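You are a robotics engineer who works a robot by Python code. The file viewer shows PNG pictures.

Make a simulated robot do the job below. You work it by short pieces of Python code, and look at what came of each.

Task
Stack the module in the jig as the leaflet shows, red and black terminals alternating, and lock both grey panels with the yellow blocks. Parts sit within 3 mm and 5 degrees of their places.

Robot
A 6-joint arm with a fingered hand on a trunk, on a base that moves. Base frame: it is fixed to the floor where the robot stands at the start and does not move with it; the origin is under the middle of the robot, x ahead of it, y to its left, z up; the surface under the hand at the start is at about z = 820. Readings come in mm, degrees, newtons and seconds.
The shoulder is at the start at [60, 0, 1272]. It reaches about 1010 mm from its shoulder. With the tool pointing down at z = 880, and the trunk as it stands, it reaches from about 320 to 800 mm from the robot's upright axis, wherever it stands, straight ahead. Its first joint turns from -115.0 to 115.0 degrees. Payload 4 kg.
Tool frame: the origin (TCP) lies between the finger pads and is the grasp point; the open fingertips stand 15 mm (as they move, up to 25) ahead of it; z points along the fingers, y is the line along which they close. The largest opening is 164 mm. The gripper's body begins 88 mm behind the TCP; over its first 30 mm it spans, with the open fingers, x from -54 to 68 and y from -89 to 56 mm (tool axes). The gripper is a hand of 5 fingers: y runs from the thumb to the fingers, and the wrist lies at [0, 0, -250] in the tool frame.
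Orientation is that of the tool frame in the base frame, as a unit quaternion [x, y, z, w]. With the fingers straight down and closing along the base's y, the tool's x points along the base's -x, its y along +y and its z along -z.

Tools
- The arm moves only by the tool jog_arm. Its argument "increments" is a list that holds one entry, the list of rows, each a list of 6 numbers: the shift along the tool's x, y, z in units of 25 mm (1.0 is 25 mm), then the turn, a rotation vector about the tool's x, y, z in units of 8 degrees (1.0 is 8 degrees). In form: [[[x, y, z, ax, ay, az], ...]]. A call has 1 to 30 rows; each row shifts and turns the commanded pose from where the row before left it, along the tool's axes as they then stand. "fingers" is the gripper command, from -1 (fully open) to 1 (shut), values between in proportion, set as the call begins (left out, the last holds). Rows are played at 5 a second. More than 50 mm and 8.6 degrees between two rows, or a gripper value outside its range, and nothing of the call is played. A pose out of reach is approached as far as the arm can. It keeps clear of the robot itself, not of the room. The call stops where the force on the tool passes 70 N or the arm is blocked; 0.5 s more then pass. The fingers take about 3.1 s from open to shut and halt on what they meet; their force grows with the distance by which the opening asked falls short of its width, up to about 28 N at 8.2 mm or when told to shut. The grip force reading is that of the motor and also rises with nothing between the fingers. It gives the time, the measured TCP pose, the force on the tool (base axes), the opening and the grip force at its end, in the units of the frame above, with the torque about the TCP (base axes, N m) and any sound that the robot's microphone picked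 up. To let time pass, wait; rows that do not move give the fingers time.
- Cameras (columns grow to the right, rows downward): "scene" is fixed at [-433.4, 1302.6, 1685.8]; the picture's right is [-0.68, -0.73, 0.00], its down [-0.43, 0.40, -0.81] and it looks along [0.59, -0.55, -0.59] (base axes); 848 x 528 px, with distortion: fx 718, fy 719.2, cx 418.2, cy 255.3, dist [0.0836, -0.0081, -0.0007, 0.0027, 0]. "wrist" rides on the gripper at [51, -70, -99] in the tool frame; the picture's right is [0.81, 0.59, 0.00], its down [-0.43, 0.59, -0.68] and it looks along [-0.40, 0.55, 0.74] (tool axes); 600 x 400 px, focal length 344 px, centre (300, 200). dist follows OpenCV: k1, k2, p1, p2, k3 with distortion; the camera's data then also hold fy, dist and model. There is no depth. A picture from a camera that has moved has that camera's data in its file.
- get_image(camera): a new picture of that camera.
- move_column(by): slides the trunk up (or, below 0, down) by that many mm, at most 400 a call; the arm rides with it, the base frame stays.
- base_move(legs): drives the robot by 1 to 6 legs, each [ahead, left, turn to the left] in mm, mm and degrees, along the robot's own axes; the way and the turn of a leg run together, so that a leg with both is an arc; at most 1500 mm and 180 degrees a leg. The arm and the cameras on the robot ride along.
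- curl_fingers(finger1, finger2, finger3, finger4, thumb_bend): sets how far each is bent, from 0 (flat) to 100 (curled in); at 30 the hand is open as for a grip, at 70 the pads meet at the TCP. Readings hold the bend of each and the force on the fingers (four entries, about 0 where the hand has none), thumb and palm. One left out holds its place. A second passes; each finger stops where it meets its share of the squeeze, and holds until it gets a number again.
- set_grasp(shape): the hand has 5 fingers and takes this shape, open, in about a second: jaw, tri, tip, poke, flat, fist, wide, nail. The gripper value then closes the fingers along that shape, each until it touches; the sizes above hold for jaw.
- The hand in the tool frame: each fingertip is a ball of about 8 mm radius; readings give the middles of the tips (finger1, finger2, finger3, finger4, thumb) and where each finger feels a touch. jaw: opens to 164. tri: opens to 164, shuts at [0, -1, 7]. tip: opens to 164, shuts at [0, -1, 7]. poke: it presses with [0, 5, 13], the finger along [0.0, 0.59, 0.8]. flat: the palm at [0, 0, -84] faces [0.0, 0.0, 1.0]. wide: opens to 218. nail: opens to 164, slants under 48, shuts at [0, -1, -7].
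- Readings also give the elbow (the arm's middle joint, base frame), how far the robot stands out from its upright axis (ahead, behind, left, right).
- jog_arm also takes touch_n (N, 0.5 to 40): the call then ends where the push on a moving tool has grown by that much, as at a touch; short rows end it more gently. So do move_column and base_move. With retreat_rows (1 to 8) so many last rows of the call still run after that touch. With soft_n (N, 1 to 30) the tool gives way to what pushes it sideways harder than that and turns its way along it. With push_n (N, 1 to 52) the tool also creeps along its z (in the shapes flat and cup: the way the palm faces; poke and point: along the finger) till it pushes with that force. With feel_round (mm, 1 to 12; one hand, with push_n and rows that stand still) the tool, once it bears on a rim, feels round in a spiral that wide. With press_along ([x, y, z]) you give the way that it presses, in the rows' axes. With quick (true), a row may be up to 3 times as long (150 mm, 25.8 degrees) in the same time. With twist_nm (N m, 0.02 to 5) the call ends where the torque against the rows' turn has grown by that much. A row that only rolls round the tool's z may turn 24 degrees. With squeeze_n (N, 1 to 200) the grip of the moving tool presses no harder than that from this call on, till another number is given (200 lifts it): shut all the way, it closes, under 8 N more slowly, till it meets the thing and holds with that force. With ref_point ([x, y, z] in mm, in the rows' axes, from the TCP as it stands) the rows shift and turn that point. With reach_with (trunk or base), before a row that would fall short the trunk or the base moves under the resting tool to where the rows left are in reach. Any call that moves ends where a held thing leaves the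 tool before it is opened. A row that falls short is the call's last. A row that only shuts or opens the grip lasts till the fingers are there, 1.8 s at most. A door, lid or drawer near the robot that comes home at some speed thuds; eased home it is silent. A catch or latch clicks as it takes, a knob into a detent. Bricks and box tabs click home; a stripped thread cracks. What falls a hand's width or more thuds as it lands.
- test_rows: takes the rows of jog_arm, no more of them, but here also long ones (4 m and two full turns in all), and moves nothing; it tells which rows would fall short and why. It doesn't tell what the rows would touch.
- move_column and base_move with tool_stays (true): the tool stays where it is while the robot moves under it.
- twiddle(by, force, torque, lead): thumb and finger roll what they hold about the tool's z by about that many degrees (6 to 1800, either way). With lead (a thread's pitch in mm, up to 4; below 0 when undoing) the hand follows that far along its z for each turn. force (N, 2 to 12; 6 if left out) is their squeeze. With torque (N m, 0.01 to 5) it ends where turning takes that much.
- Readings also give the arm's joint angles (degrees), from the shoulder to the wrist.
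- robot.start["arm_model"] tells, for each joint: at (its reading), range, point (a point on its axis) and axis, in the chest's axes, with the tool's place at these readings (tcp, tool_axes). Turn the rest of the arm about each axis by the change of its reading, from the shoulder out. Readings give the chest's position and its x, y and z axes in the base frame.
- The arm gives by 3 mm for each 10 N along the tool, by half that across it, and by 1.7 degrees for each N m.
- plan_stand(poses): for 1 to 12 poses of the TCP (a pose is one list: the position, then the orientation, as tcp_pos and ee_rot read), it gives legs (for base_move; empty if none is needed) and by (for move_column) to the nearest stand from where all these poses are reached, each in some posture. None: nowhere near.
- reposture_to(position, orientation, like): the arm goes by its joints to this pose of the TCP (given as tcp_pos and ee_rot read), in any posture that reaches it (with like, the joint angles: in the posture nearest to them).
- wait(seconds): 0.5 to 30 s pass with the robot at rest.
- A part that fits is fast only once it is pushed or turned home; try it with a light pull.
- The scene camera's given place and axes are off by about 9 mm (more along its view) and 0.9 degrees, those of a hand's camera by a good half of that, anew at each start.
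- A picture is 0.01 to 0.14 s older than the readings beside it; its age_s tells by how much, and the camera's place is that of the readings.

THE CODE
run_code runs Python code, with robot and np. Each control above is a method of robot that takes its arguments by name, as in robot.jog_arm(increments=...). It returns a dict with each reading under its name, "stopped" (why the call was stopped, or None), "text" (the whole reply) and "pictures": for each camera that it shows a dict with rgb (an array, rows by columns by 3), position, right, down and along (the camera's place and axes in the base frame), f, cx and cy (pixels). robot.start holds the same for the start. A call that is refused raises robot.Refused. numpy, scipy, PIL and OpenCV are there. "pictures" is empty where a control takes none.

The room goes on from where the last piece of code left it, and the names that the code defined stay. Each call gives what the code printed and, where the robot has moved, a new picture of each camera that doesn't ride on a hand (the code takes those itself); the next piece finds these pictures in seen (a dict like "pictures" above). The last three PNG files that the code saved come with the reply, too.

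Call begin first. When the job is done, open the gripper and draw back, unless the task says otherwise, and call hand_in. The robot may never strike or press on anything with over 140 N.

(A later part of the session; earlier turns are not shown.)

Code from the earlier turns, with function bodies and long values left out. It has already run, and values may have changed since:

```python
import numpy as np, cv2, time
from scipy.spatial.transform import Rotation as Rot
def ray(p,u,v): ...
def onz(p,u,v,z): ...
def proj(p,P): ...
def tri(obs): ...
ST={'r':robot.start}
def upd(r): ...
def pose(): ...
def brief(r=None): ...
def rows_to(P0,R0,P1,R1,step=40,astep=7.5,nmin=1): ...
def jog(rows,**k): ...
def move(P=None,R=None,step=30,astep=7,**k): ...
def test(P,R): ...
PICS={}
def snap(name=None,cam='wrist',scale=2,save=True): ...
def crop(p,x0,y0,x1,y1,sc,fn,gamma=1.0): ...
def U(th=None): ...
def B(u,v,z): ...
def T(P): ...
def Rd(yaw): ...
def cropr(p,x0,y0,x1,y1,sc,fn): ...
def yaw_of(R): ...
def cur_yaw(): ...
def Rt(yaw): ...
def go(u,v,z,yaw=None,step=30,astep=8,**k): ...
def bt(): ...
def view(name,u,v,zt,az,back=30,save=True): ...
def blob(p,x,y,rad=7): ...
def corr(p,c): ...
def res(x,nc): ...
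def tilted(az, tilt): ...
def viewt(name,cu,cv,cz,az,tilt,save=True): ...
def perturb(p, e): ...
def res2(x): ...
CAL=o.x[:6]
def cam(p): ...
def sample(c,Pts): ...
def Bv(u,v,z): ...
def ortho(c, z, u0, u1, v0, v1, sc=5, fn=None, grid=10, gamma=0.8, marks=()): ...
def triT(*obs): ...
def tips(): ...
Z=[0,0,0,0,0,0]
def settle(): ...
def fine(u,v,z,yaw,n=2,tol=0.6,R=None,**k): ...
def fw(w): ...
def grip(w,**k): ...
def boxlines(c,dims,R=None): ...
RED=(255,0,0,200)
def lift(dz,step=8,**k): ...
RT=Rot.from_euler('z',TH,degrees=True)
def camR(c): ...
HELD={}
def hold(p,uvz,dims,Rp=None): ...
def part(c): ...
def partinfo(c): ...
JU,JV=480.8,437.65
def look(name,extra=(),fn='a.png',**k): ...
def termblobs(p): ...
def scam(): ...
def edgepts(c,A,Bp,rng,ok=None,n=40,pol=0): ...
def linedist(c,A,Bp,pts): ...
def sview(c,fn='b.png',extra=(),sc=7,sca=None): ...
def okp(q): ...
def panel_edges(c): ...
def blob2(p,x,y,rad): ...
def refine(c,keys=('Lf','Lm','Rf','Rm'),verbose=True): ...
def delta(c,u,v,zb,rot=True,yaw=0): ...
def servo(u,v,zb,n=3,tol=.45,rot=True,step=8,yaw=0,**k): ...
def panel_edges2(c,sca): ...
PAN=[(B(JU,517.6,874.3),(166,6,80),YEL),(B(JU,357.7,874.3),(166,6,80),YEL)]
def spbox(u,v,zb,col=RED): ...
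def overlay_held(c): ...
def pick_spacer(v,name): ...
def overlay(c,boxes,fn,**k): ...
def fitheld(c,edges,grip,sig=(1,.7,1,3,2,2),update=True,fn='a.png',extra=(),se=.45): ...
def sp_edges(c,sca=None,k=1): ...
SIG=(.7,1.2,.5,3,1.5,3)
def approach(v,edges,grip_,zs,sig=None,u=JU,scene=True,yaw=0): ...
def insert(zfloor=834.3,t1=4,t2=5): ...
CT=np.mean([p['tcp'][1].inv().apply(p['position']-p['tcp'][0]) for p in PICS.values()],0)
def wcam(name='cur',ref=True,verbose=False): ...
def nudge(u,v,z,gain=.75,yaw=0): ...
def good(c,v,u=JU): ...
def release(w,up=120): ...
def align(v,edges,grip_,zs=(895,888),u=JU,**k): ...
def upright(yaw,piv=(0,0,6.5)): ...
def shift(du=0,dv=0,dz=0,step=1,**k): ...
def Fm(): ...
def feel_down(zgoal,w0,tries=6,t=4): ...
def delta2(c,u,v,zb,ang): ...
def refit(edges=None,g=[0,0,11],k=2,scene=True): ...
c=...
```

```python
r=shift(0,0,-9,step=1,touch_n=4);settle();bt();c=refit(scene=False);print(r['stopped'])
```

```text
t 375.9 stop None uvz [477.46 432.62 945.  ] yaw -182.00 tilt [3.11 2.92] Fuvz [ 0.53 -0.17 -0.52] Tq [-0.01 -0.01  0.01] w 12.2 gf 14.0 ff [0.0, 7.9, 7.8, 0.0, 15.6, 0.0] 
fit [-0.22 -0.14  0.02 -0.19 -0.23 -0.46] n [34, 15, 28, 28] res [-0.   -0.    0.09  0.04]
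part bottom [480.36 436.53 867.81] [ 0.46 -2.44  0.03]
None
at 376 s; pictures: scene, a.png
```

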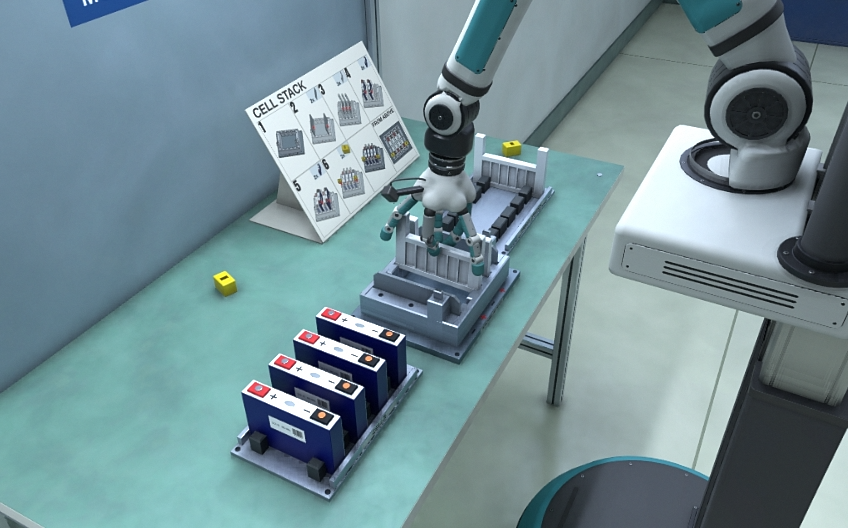

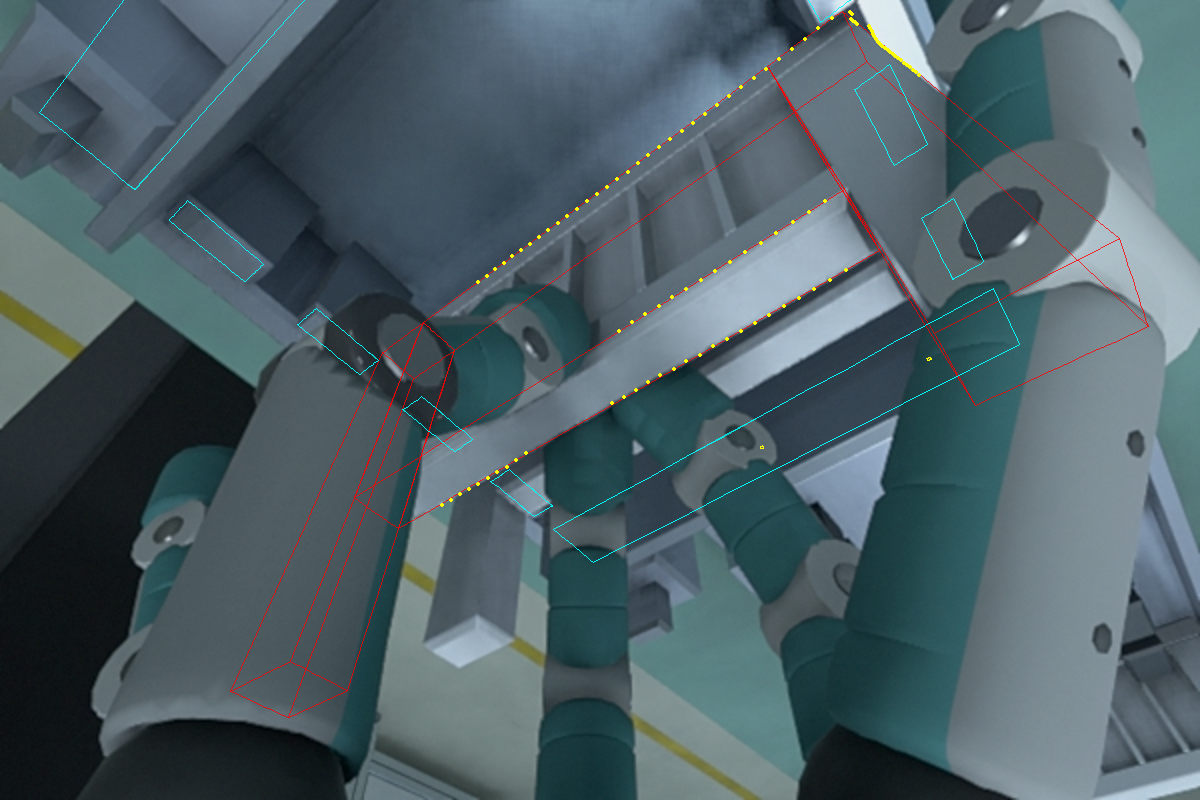

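```python
r=jog(rows_to(*delta2(c,481.2,437.5,866,[0,0,0]),step=1,astep=.4)+[Z],touch_n=4);settle();bt()
r=shift(0,0,-14,step=2,touch_n=4);settle();bt()
if not r['stopped']:
    upright(None)
    r=shift(0,0,-12,step=2,touch_n=4);settle();bt()
    if not r['stopped']: r=shift(0,0,-10,step=1.5,touch_n=4);print(r['stopped']);settle();bt()
c=wcam();print(partinfo(c))
sca=scam();overlay(sca,PAN+spbox(JU,437.65,834.3),'b.png',sc=7,roi=(350,170,520,330))
```

```text
t 378.5 stop None uvz [481.37 434.13 942.9 ] yaw -182.07 tilt [1.11 2.82] Fuvz [ 0.19 -0.34 -0.62] Tq [-0.03 -0.01  0.02] w 12.7 gf 14.1 ff [0.1, 8.7, 7.7, 0.1, 16.0, 0.0] 
t 380.9 stop None uvz [480.64 434.49 928.4 ] yaw -182.07 tilt [0.97 2.73] Fuvz [-0.88 -0.27 -0.69] Tq [-0.02  0.02  0.02] w 12.5 gf 14.1 ff [0.0, 8.5, 7.9, 0.0, 15.8, 0.0] 
t 383.1 stop None uvz [480.58 434.62 927.9 ] yaw -182.20 tilt [-0.13 -0.09] Fuvz [ 0.32  0.62 -0.78] Tq [ 0.05 -0.03  0.04] w 12.4 gf 14.3 ff [0.0, 8.1, 7.3, 0.1, 15.7, 0.1] 
t 385.3 stop None uvz [481.25 434.71 917.6 ] yaw -182.20 tilt [-0.13 -0.09] Fuvz [-1.34  0.13 -0.32] Tq [ 0.01  0.04 -0.01] w 12.8 gf 13.9 ff [0.0, 8.3, 7.7, 0.0, 16.5, 0.1] 
stopped in row 6: the force on the tool changed by as much as was asked; the commanded pose now lies on the row's line, as far along as the tool got
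t 387.6 stop None uvz [481.03 435.62 910.2 ] yaw -182.20 tilt [-0.15 -0.2 ] Fuvz [-1.39  0.05  0.33] Tq [ 0.02 -0.01 -0.01] w 12.2 gf 14.2 ff [0.1, 8.5, 7.3, 0.0, 15.5, 0.0] 
(array([480.07, 435.41, 833.77]), array([-2.74,  0.64,  0.05]))
at 388 s; pictures: scene, b.png
```

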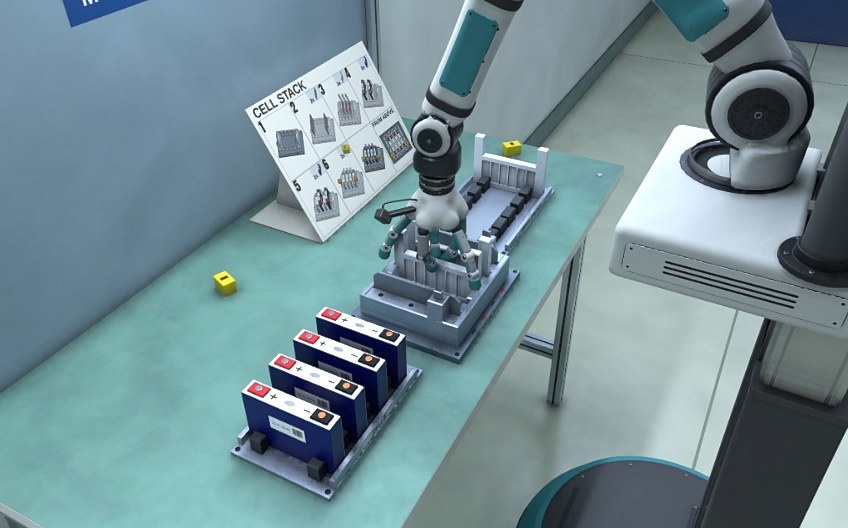

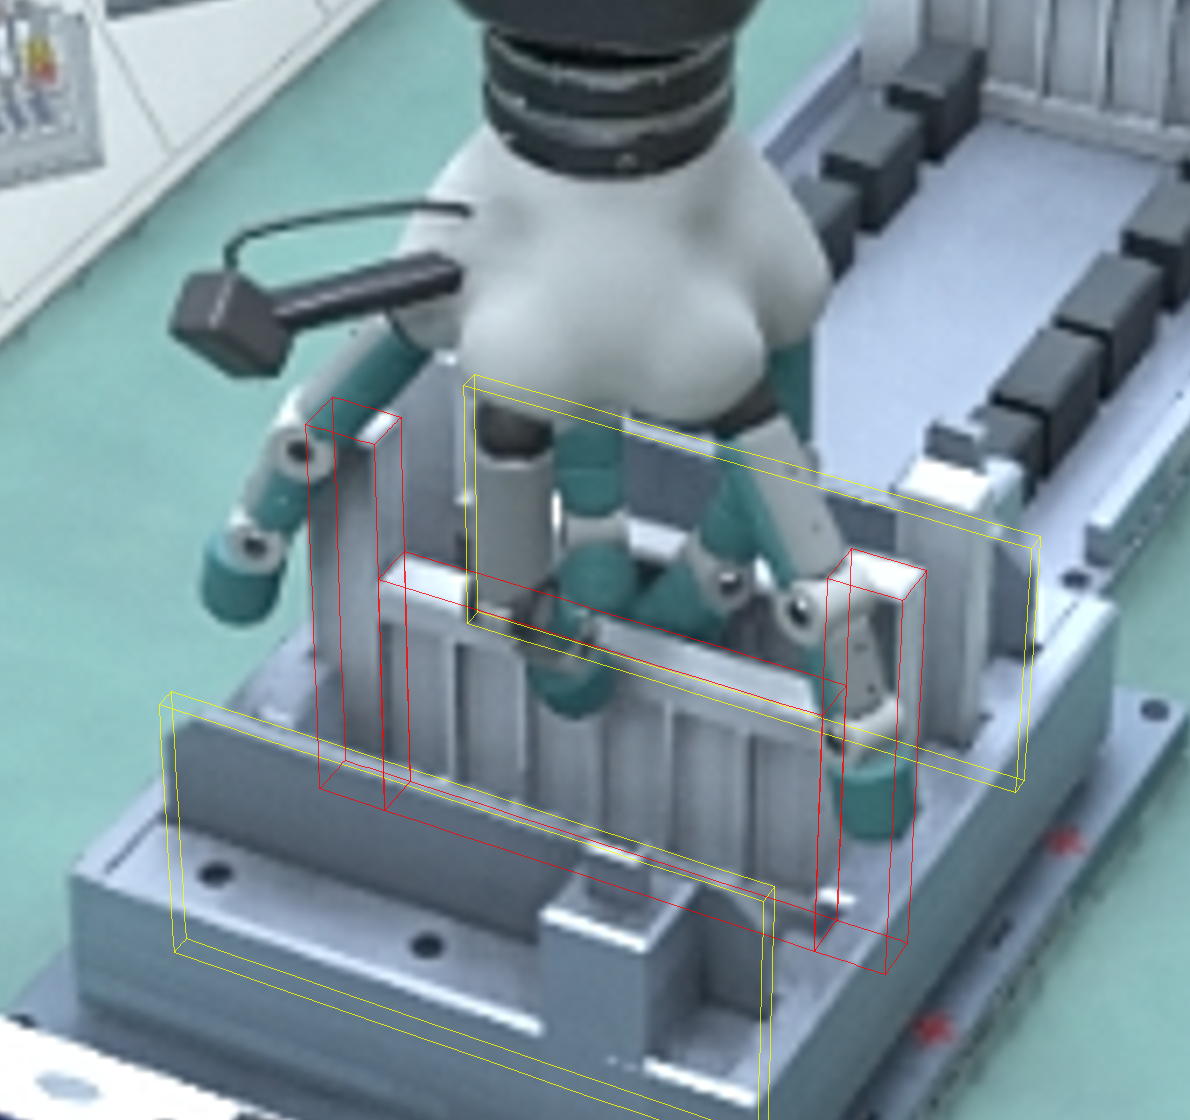

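```python
def toolcam(name):
    p=PICS[name];P,R=p['tcp'];c=cam(p);Rn=Rot.from_rotvec(np.mean([(q['tcp'][1].inv()*camR(q)).as_rotvec() for q in PICS.values()],0));M=Rn.as_matrix()
    q=dict(p);q.update(position=CT,right=M[:,0],down=M[:,1],along=M[:,2]);return corr(q,CAL)
tc=toolcam('s2')
def onfinger(x,y,az,off):
    a=np.radians(az);er=np.array([np.cos(a),np.sin(a),0]);n=np.array([-np.sin(a),np.cos(a),0])
    if n@tc['position']<0:n=-n
    o,d=ray(tc,x/2,y/2);X=o+d*(off-o@n)/(d@n);return np.array([X@er,X[2]])
print('thumb DIP',onfinger(535,343,-90,9),'PIP',onfinger(408,348,-90,12))
print('f2 DIP',onfinger(739,437,54,9),'PIP',onfinger(848,577,54,10))
print('f1 (bend 27) DIP',onfinger(975,14,-18,9),'PIP',onfinger(1000,222,-18,10),' bend0 PIP',onfinger(1088,200,-18,10))
if release(19.5):
    grip(29)
    go(510.4,25,1040,-180);settle();fine(510.4,24.5,975,-180);bt()
    if pick_spacer(26,'s3'):
        lift(35,step=6);bt();lift(125,step=15);settle();bt()
        go(JU,478,1065,-180,step=20);go(JU,478,985,-180,step=8,touch_n=3);settle();bt();tips()
        c=wcam();sca=scam();fitheld(c,sp_edges(c,None,2.5),[0,0,11],sig=SIG);fitheld(c,sp_edges(c,sca,1),[0,0,11],sig=SIG);sview(c,sca=sca)
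```

```text
thumb DIP [ 26.74 -14.15] PIP [ 50.36 -42.4 ]
f2 DIP [28.81 -8.92] PIP [ 43.94 -38.69]
f1 (bend 27) DIP [ 88.68 -17.69] PIP [ 77.02 -50.26]  bend0 PIP [ 82.4  -54.92]
t 389.8 stop None uvz [482.11 435.99 910.4 ] yaw -182.20 tilt [-0.15 -0.2 ] Fuvz [-0.09  0.29  0.24] Tq [-0.03 -0.01  0.02] w 19.3 gf 0.0 ff [0.0, 0.0, 0.1, 0.1, 0.0, 0.0] 
t 395.0 stop None uvz [ 482.69  433.68 1030.5 ] yaw -182.20 tilt [-0.15 -0.2 ] Fuvz [ 0.01 -0.26  0.12] Tq [-0.03 -0.01  0.  ] w 19.3 gf 0.0 ff [0.0, 0.0, 0.0, 0.0, 0.0, 0.0] 
t 404.4 stop None uvz [511.98  24.23 974.4 ] yaw -180.13 tilt [0. 0.] Fuvz [0.14 0.24 0.  ] Tq [-0.02  0.02  0.  ] w 27.4 gf 0.1 ff [0.1, 0.0, 0.1, 0.0, 0.0, 0.0] 
t 410.1 stop None uvz [511.34  26.04 904.4 ] yaw -180.24 tilt [-0.02 -0.11] Fuvz [-0.24 -0.21  0.36] Tq [-0.01  0.   -0.03] w 27.4 gf 0.1 ff [0.0, 0.0, 0.0, 0.0, 0.1, 0.0] 
t 412.9 stop None uvz [510.86  25.89 904.6 ] yaw -180.24 tilt [-0.11  0.02] Fuvz [0.16 0.09 0.07] Tq [ 0.01 -0.01 -0.01] w 12.9 gf 14.1 ff [0.1, 6.6, 7.7, 0.0, 14.3, 0.1] 
tri w 12.9 bend [26.0, 67.0, 67.0, 27.0, 67.0] tips [[90.2, -28.2, 3.7], [7.3, 12.2, 5.9], [-7.8, 12.3, 6.1], [-89.3, -29.0, 5.1], [-0.5, -13.5, 6.3]]
t 414.6 stop None uvz [511.56  25.76 938.1 ] yaw -180.24 tilt [-0.02 -0.11] Fuvz [ 0.43 -1.52 -0.2 ] Tq [-0.01  0.   -0.03] w 13.4 gf 14.0 ff [0.1, 7.5, 7.9, 0.1, 15.6, 0.1] 
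t 417.3 stop None uvz [ 511.9    25.53 1065.5 ] yaw -180.24 tilt [-0.11  0.02] Fuvz [ 0.04 -0.07 -0.78] Tq [-0.02  0.01  0.02] w 13.5 gf 13.8 ff [0.0, 7.4, 8.5, 0.0, 15.7, 0.0] 
t 427.0 stop None uvz [482.18 477.96 984.2 ] yaw -179.66 tilt [-0.13 -0.09] Fuvz [ 0.27 -0.2  -0.71] Tq [ 0.01  0.04 -0.02] w 12.6 gf 13.8 ff [0.0, 7.8, 8.5, 0.0, 16.3, 0.1] 
tri w 12.6 bend [27.0, 67.0, 67.0, 27.0, 67.0] tips [[89.0, -29.5, 4.1], [8.7, 10.9, 5.7], [-9.1, 11.3, 6.9], [-89.3, -29.0, 5.1], [0.5, -12.8, 6.9]]
fit [-0.59  1.43 -0.09 -2.63 -0.98 -0.79] n [33, 16, 28, 20] res [ 0.05 -0.23  0.21 -0.01]
part bottom [482.74 476.46 906.88] [-2.76 -0.97 -0.32]
fit [-0.62  0.12  0.31 -0.11 -0.47  0.36] n [33, 16, 29, 23, 40, 28, 39] res [-0.11 -0.22  0.22 -0.13  0.3   0.57  0.49]
part bottom [482.69 476.46 907.19] [-2.87 -1.43  0.05]
at 427 s; pictures: scene, a.png, b.png
```

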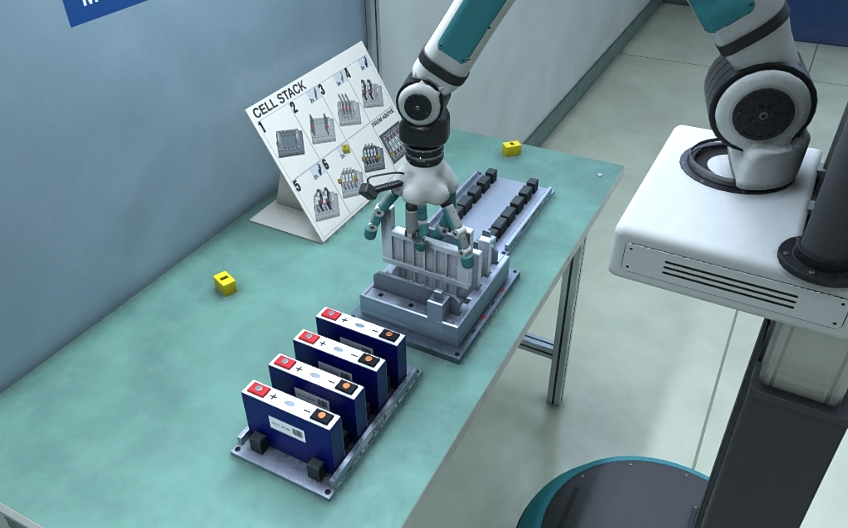

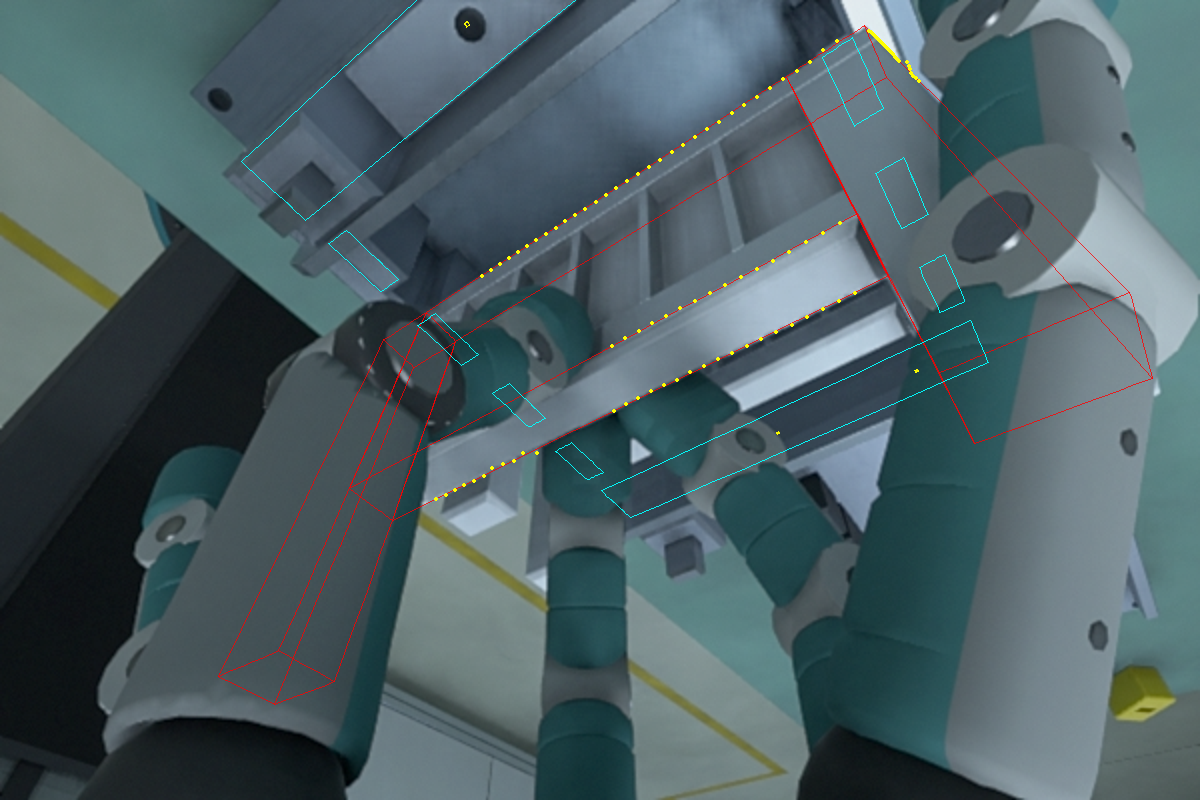

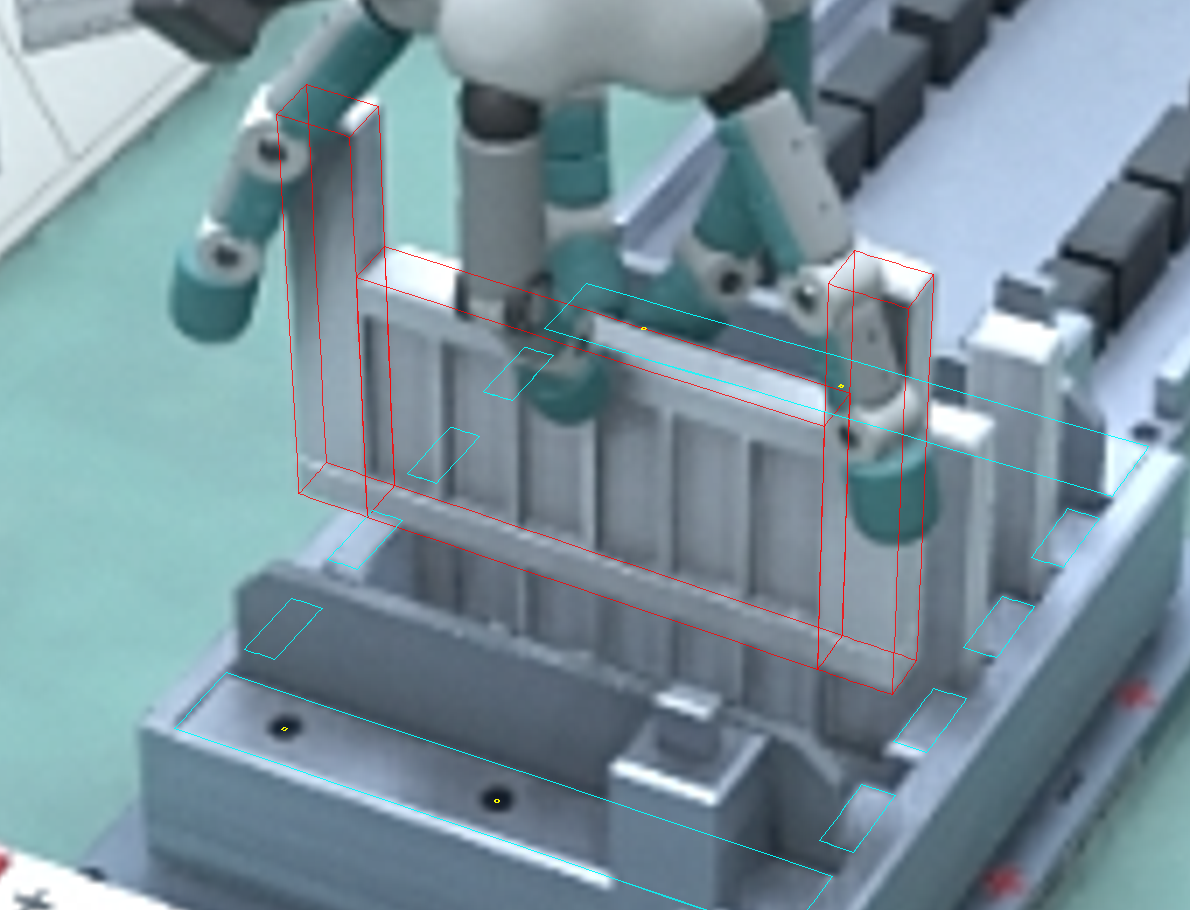

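```python
def tilt_insert(v,edges,g,pitch=-2.6,uc=481.2,half=83):
    zc=880.2-half*np.sin(np.radians(-pitch))
    c=wcam()
    for z in (zc+18,zc+11,zc+8):
        r=jog(rows_to(*delta2(c,uc+1.2,v,z,[0,pitch,0]),step=6,astep=1)+[Z],touch_n=3);settle()
        if r['stopped']: bt();return False
        c=refit(edges,g,k=1.5,scene=False)
    b,a=partinfo(c)
    r=shift((uc+1.2-b[0])*.7,(v-b[1])*.7,zc-b[2],step=1,touch_n=3);settle();bt();c=refit(edges,g,k=1.5,scene=False)
    if r['stopped']: return False
    for i in range(5):
        F=Fm()
        if F[0]>.5: break
        shift(-0.9,0,0)
    print('wall',F);c=refit(edges,g,k=1.5,scene=False)
    r=shift(0,0,-9,step=1,touch_n=4);settle();bt();c=refit(edges,g,k=1.5,scene=False)
    if r['stopped']: return False
    r=jog(rows_to(*delta2(c,uc,v,866,[0,0,0]),step=1,astep=.4)+[Z],touch_n=4);settle();bt()
    return not r['stopped']
ok=tilt_insert(479.7,sp_edges,[0,0,11]);print(ok);sview(wcam())
```

```text
fit [-0.16  0.2   0.09 -0.08 -0.18 -0.11] n [26, 16, 28, 24] res [ 0.04 -0.08  0.21 -0.01]
part bottom [482.18 480.55 894.64] [-0.07 -2.84 -0.24]
fit [-0.12 -0.14 -0.08 -0.16 -0.13  0.24] n [29, 16, 18, 24] res [ 0.    0.02 -0.1   0.01]
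part bottom [482.42 478.77 887.73] [-0.29 -2.81  0.45]
fit [-0.02 -0.05 -0.04  0.01 -0.02  0.04] n [33, 16, 28, 24] res [ 0.01 -0.01  0.04  0.  ]
part bottom [483.01 479.54 883.79] [ 0.1  -2.53 -0.1 ]
t 433.6 stop None uvz [479.56 478.65 953.8 ] yaw -179.87 tilt [0.62 3.03] Fuvz [ 0.14 -0.14 -1.02] Tq [-0.06  0.01  0.  ] w 13.5 gf 14.0 ff [0.0, 7.8, 8.6, 0.0, 16.3, 0.1] 
fit [ 0.31 -0.65  0.05  1.    0.57  1.68] n [33, 16, 23, 24] res [ 0.03 -0.01  0.13  0.05]
part bottom [481.34 482.06 877.37] [ 1.12 -2.03  1.66]
wall [2.03 0.21 1.23]
fit [ 0.    0.16  0.04  0.12 -0.39 -0.09] n [33, 16, 28, 21] res [ 0.03 -0.1   0.33 -0.01]
part bottom [480.1  481.96 877.86] [ 1.17 -2.42  1.6 ]
t 437.9 stop None uvz [478.11 475.97 953.2 ] yaw -179.98 tilt [0.76 3.13] Fuvz [3.04 0.66 1.82] Tq [ 0.02 -0.03  0.02] w 13.1 gf 14.0 ff [0.0, 8.1, 8.7, 0.0, 17.0, 0.0] 
fit [-0.28  0.05  0.04 -0.16  0.26 -0.48] n [32, 16, 28, 21] res [ 0.03 -0.03  0.3   0.04]
part bottom [480.53 480.86 877.29] [ 1.07 -2.19  1.11]
False
at 438 s; pictures: scene, a.png, b.png
```

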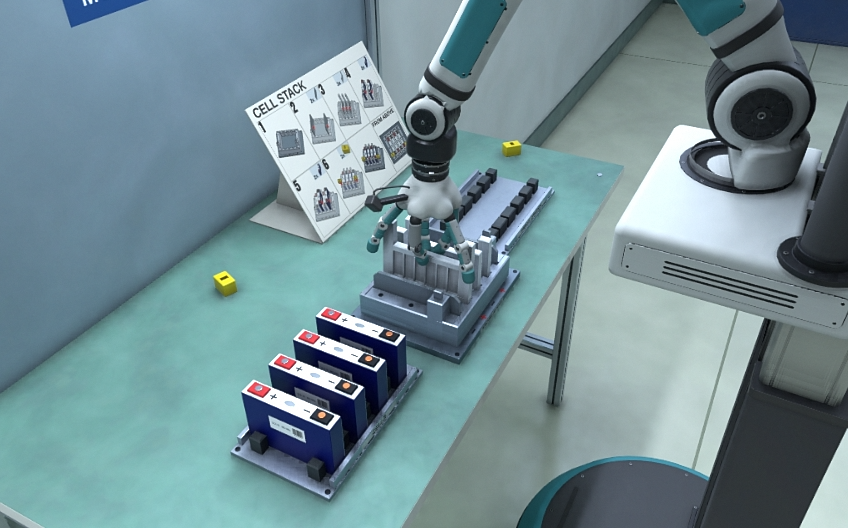

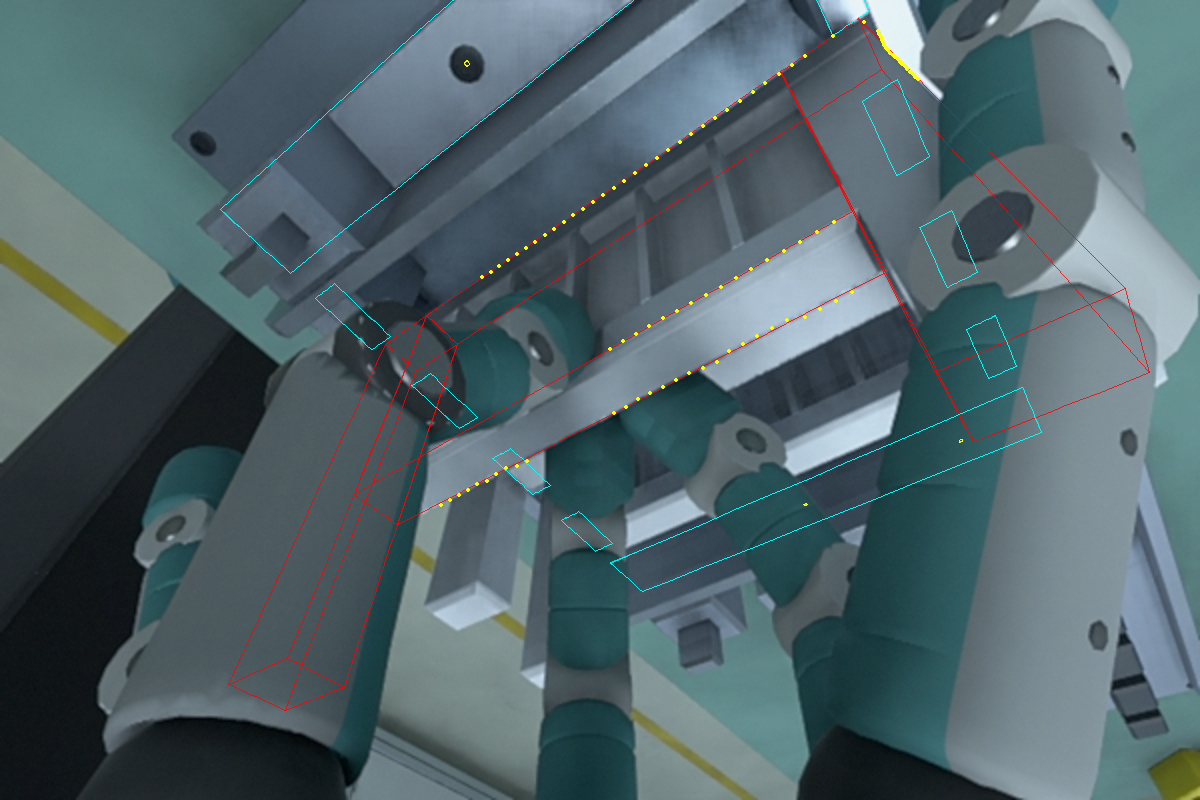

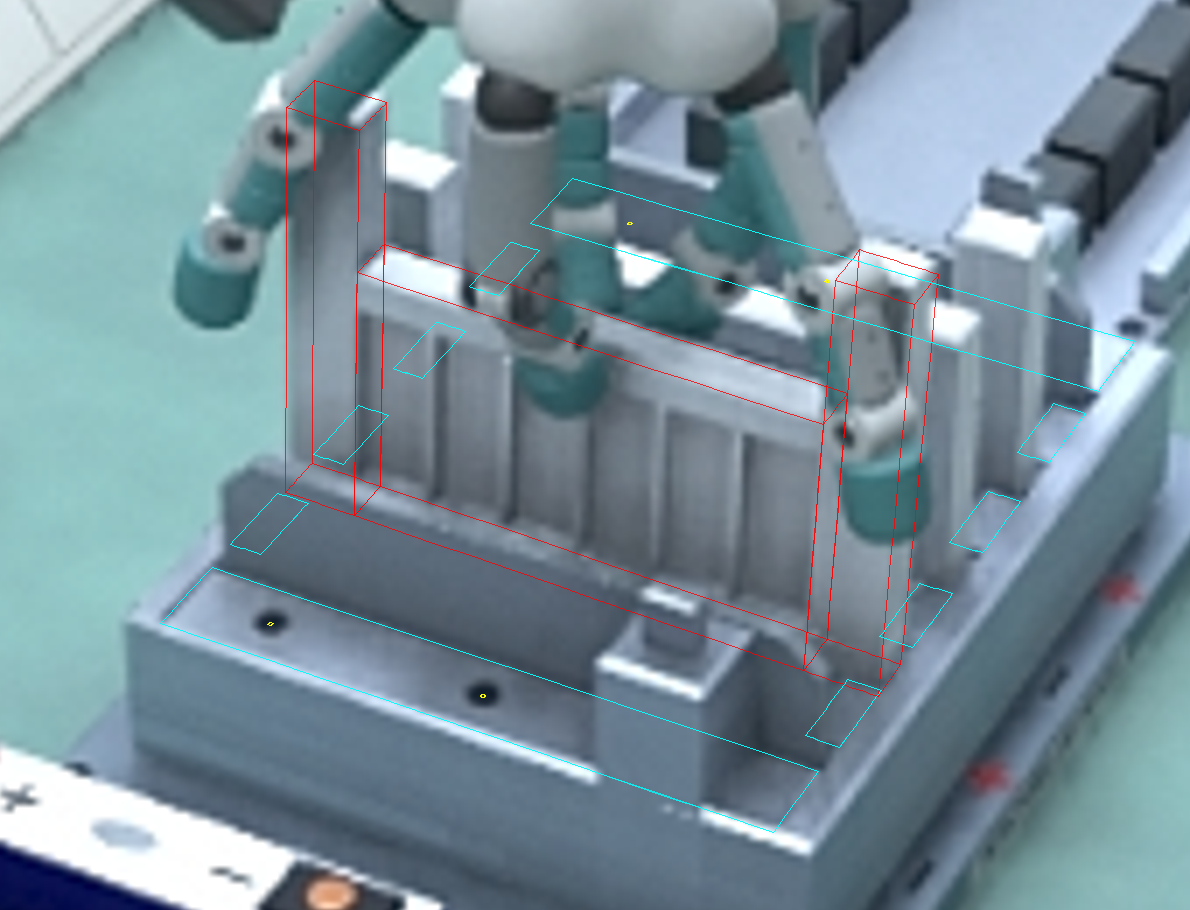

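```python
c=wcam()
r=jog(rows_to(*delta2(c,482.4,479.7,879,[0,-3.6,0]),step=1,astep=.4)+[Z]);settle();bt();c=refit(k=1.5,scene=False)
b,a=partinfo(c)
r=jog(rows_to(*delta2(c,482.4,479.7,875,[0,-3.6,0]),step=1,astep=.4)+[Z],touch_n=3);settle();bt();c=refit(k=1.5,scene=False)
```

```text
t 439.8 stop None uvz [477.5  477.88 954.2 ] yaw -180.88 tilt [2.33 2.03] Fuvz [ 1.13 -0.31  0.75] Tq [0.   0.01 0.04] w 13.1 gf 14.1 ff [0.1, 7.7, 8.8, 0.1, 16.3, 0.0] 
fit [-0.06  0.   -0.1  -0.74  0.94 -0.04] n [33, 15, 28, 23] res [ 0.02  0.18 -0.26 -0.  ]
part bottom [480.54 479.38 878.32] [-0.81 -2.77  0.07]
t 441.7 stop None uvz [477.49 477.25 954.7 ] yaw -180.87 tilt [2.55 2.58] Fuvz [ 2.1  -0.34  1.23] Tq [0.   0.   0.04] w 13.6 gf 13.9 ff [0.0, 7.6, 8.8, 0.1, 16.2, 0.0] 
fit [ 0.03 -0.1  -0.08 -0.32  0.68 -0.37] n [33, 16, 28, 24] res [ 0.02  0.09 -0.22  0.03]
part bottom [480.35 478.94 878.21] [-0.51 -2.22 -0.33]
at 442 s; pictures: scene, a.png
```

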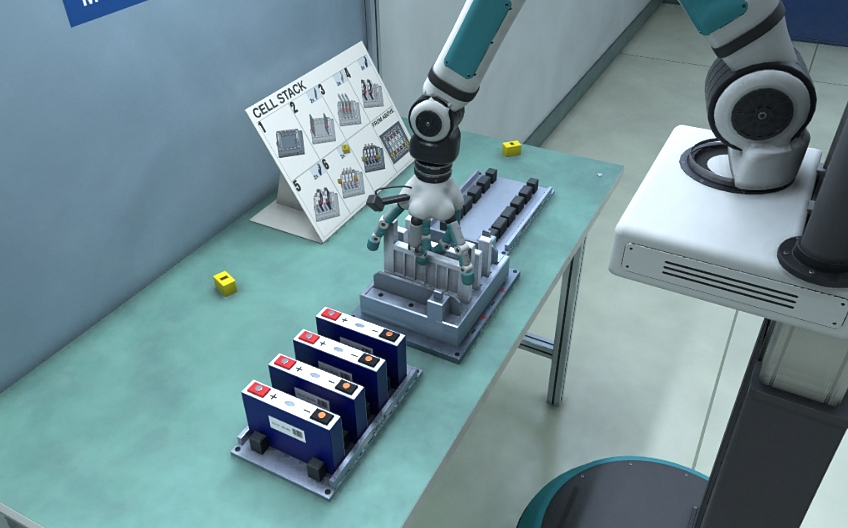

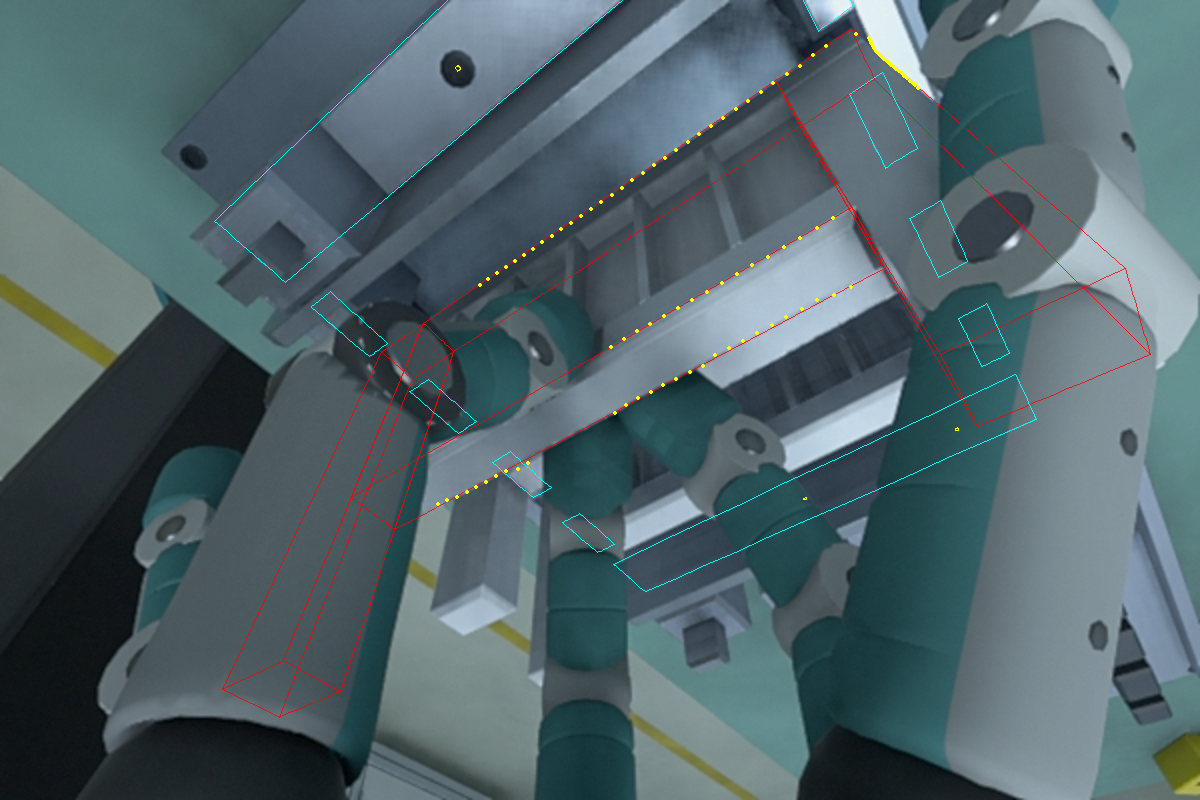

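```python
shift(1,0,8,step=2);settle();bt();c=refit(k=2,scene=False)
r=jog(rows_to(*delta2(c,483.2,479.7,884,[0,-3.5,0]),step=1,astep=.4)+[Z]);settle();bt();c=refit(k=1.5,scene=False)
b,a=partinfo(c)
r=shift((483.2-b[0])*.7,(479.7-b[1])*.7,880-b[2],touch_n=3);settle();bt();c=refit(k=1.5,scene=False)
b,a=partinfo(c)
r=shift((483-b[0])*.5,(479.7-b[1])*.5,875-b[2],touch_n=3);settle();bt();c=refit(k=1.5,scene=False)
```

```text
t 443.5 stop None uvz [479.54 476.43 961.6 ] yaw -180.86 tilt [2.59 2.8 ] Fuvz [-0.2  -0.24 -0.71] Tq [0.03 0.01 0.01] w 12.7 gf 14.3 ff [0.0, 8.3, 7.5, 0.0, 15.8, 0.0] 
fit [-0.51 -0.72 -0.03 -0.08 -2.36 -0.93] n [27, 8, 14, 22] res [ 0.04  0.14 -0.38 -0.02]
part bottom [484.04 477.81 885.87] [-0.51 -4.52 -1.31]
t 445.7 stop None uvz [478.93 479.29 959.7 ] yaw -179.83 tilt [1.94 3.28] Fuvz [-0.3   0.18 -0.25] Tq [ 0.01 -0.01  0.03] w 12.3 gf 14.0 ff [0.0, 8.6, 7.5, 0.0, 16.2, 0.0] 
fit [ 0.44  0.61 -0.34 -1.62 -0.67 -0.06] n [33, 16, 28, 21] res [ 0.1   0.16 -0.63 -0.02]
part bottom [484.04 478.98 883.19] [-1.56 -4.62 -0.36]
t 447.4 stop None uvz [478.19 480.5  957.9 ] yaw -179.83 tilt [1.94 3.28] Fuvz [ 0.12 -0.06 -0.66] Tq [-0.02  0.04 -0.02] w 12.7 gf 14.2 ff [0.0, 8.5, 7.8, 0.0, 16.4, 0.0] 
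fit [ 0.24 -0.15 -0.25 -0.31  1.36  0.58] n [33, 16, 26, 24] res [ 0.09  0.21 -0.55  0.01]
part bottom [482.48 479.56 880.68] [-1.91 -3.19  0.22]
t 449.4 stop None uvz [479.36 478.08 954.7 ] yaw -179.83 tilt [1.94 3.28] Fuvz [0.12 0.31 0.  ] Tq [0.02 0.   0.01] w 13.1 gf 14.1 ff [0.0, 8.9, 7.5, 0.0, 16.4, 0.0] 
fit [-0.22 -0.19 -0.17  0.17  1.28  0.36] n [34, 16, 21, 23] res [ 0.1   0.1  -0.5   0.07]
part bottom [480.15 478.64 876.47] [-1.68 -1.87  0.6 ]
at 449 s; pictures: scene, a.png
```

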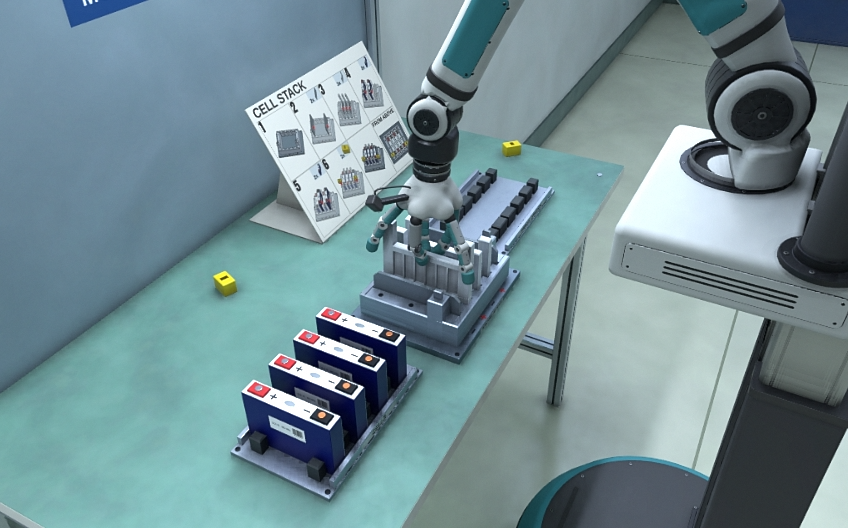

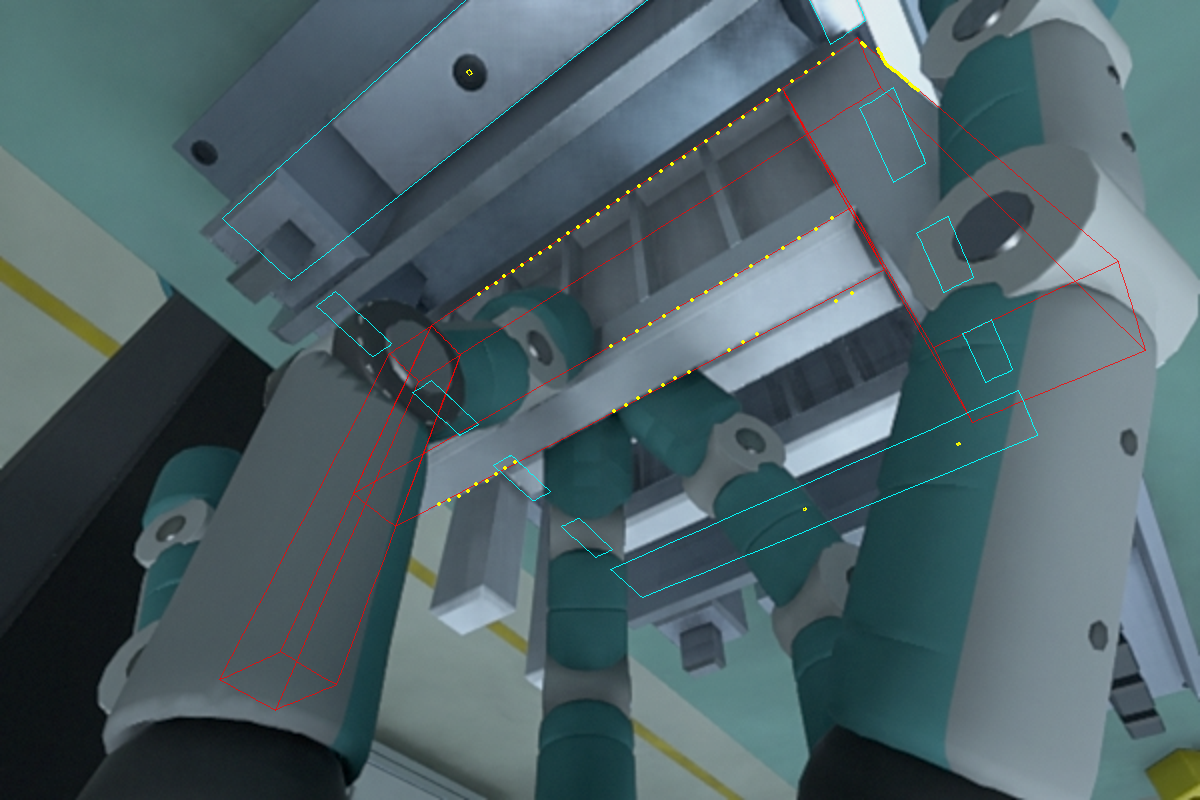

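```python
crop(c,230,0,480,170,5,'c.png',gamma=.55)
shift(0,0,12,step=2);settle();bt()
hold('s3',(510.4,26,828.2+59),(166,14,118))
c=wcam();fitheld(c,sp_edges(c,None,2.5),[0,0,11],sig=SIG);fitheld(c,sp_edges(c,None,1),[0,0,11],sig=SIG)
P,R=part(c);overlay(c,[(P,HELD['dims'],RED,R)],'b.png',sc=5,roi=(230,0,480,170),gamma=.55)
```

```text
t 451.3 stop None uvz [479.34 478.93 966.3 ] yaw -179.83 tilt [1.94 3.28] Fuvz [-0.03 -0.34 -0.71] Tq [0.02 0.02 0.02] w 13.3 gf 13.9 ff [0.0, 8.9, 7.3, 0.0, 16.1, 0.0] 
fit [-0.97  1.03 -0.15 -2.37 -0.11  0.04] n [33, 16, 27, 25] res [-0.02 -0.06  0.05 -0.02]
part bottom [481.52 482.49 889.13] [ 0.8  -2.05  0.35]
fit [-0.3   0.07  0.03 -0.05 -0.3   0.11] n [33, 16, 27, 26] res [-0.01 -0.03  0.1  -0.02]
part bottom [481.58 482.49 889.16] [ 0.75 -2.35  0.46]
at 451 s; pictures: scene, c.png, a.png, b.png
```

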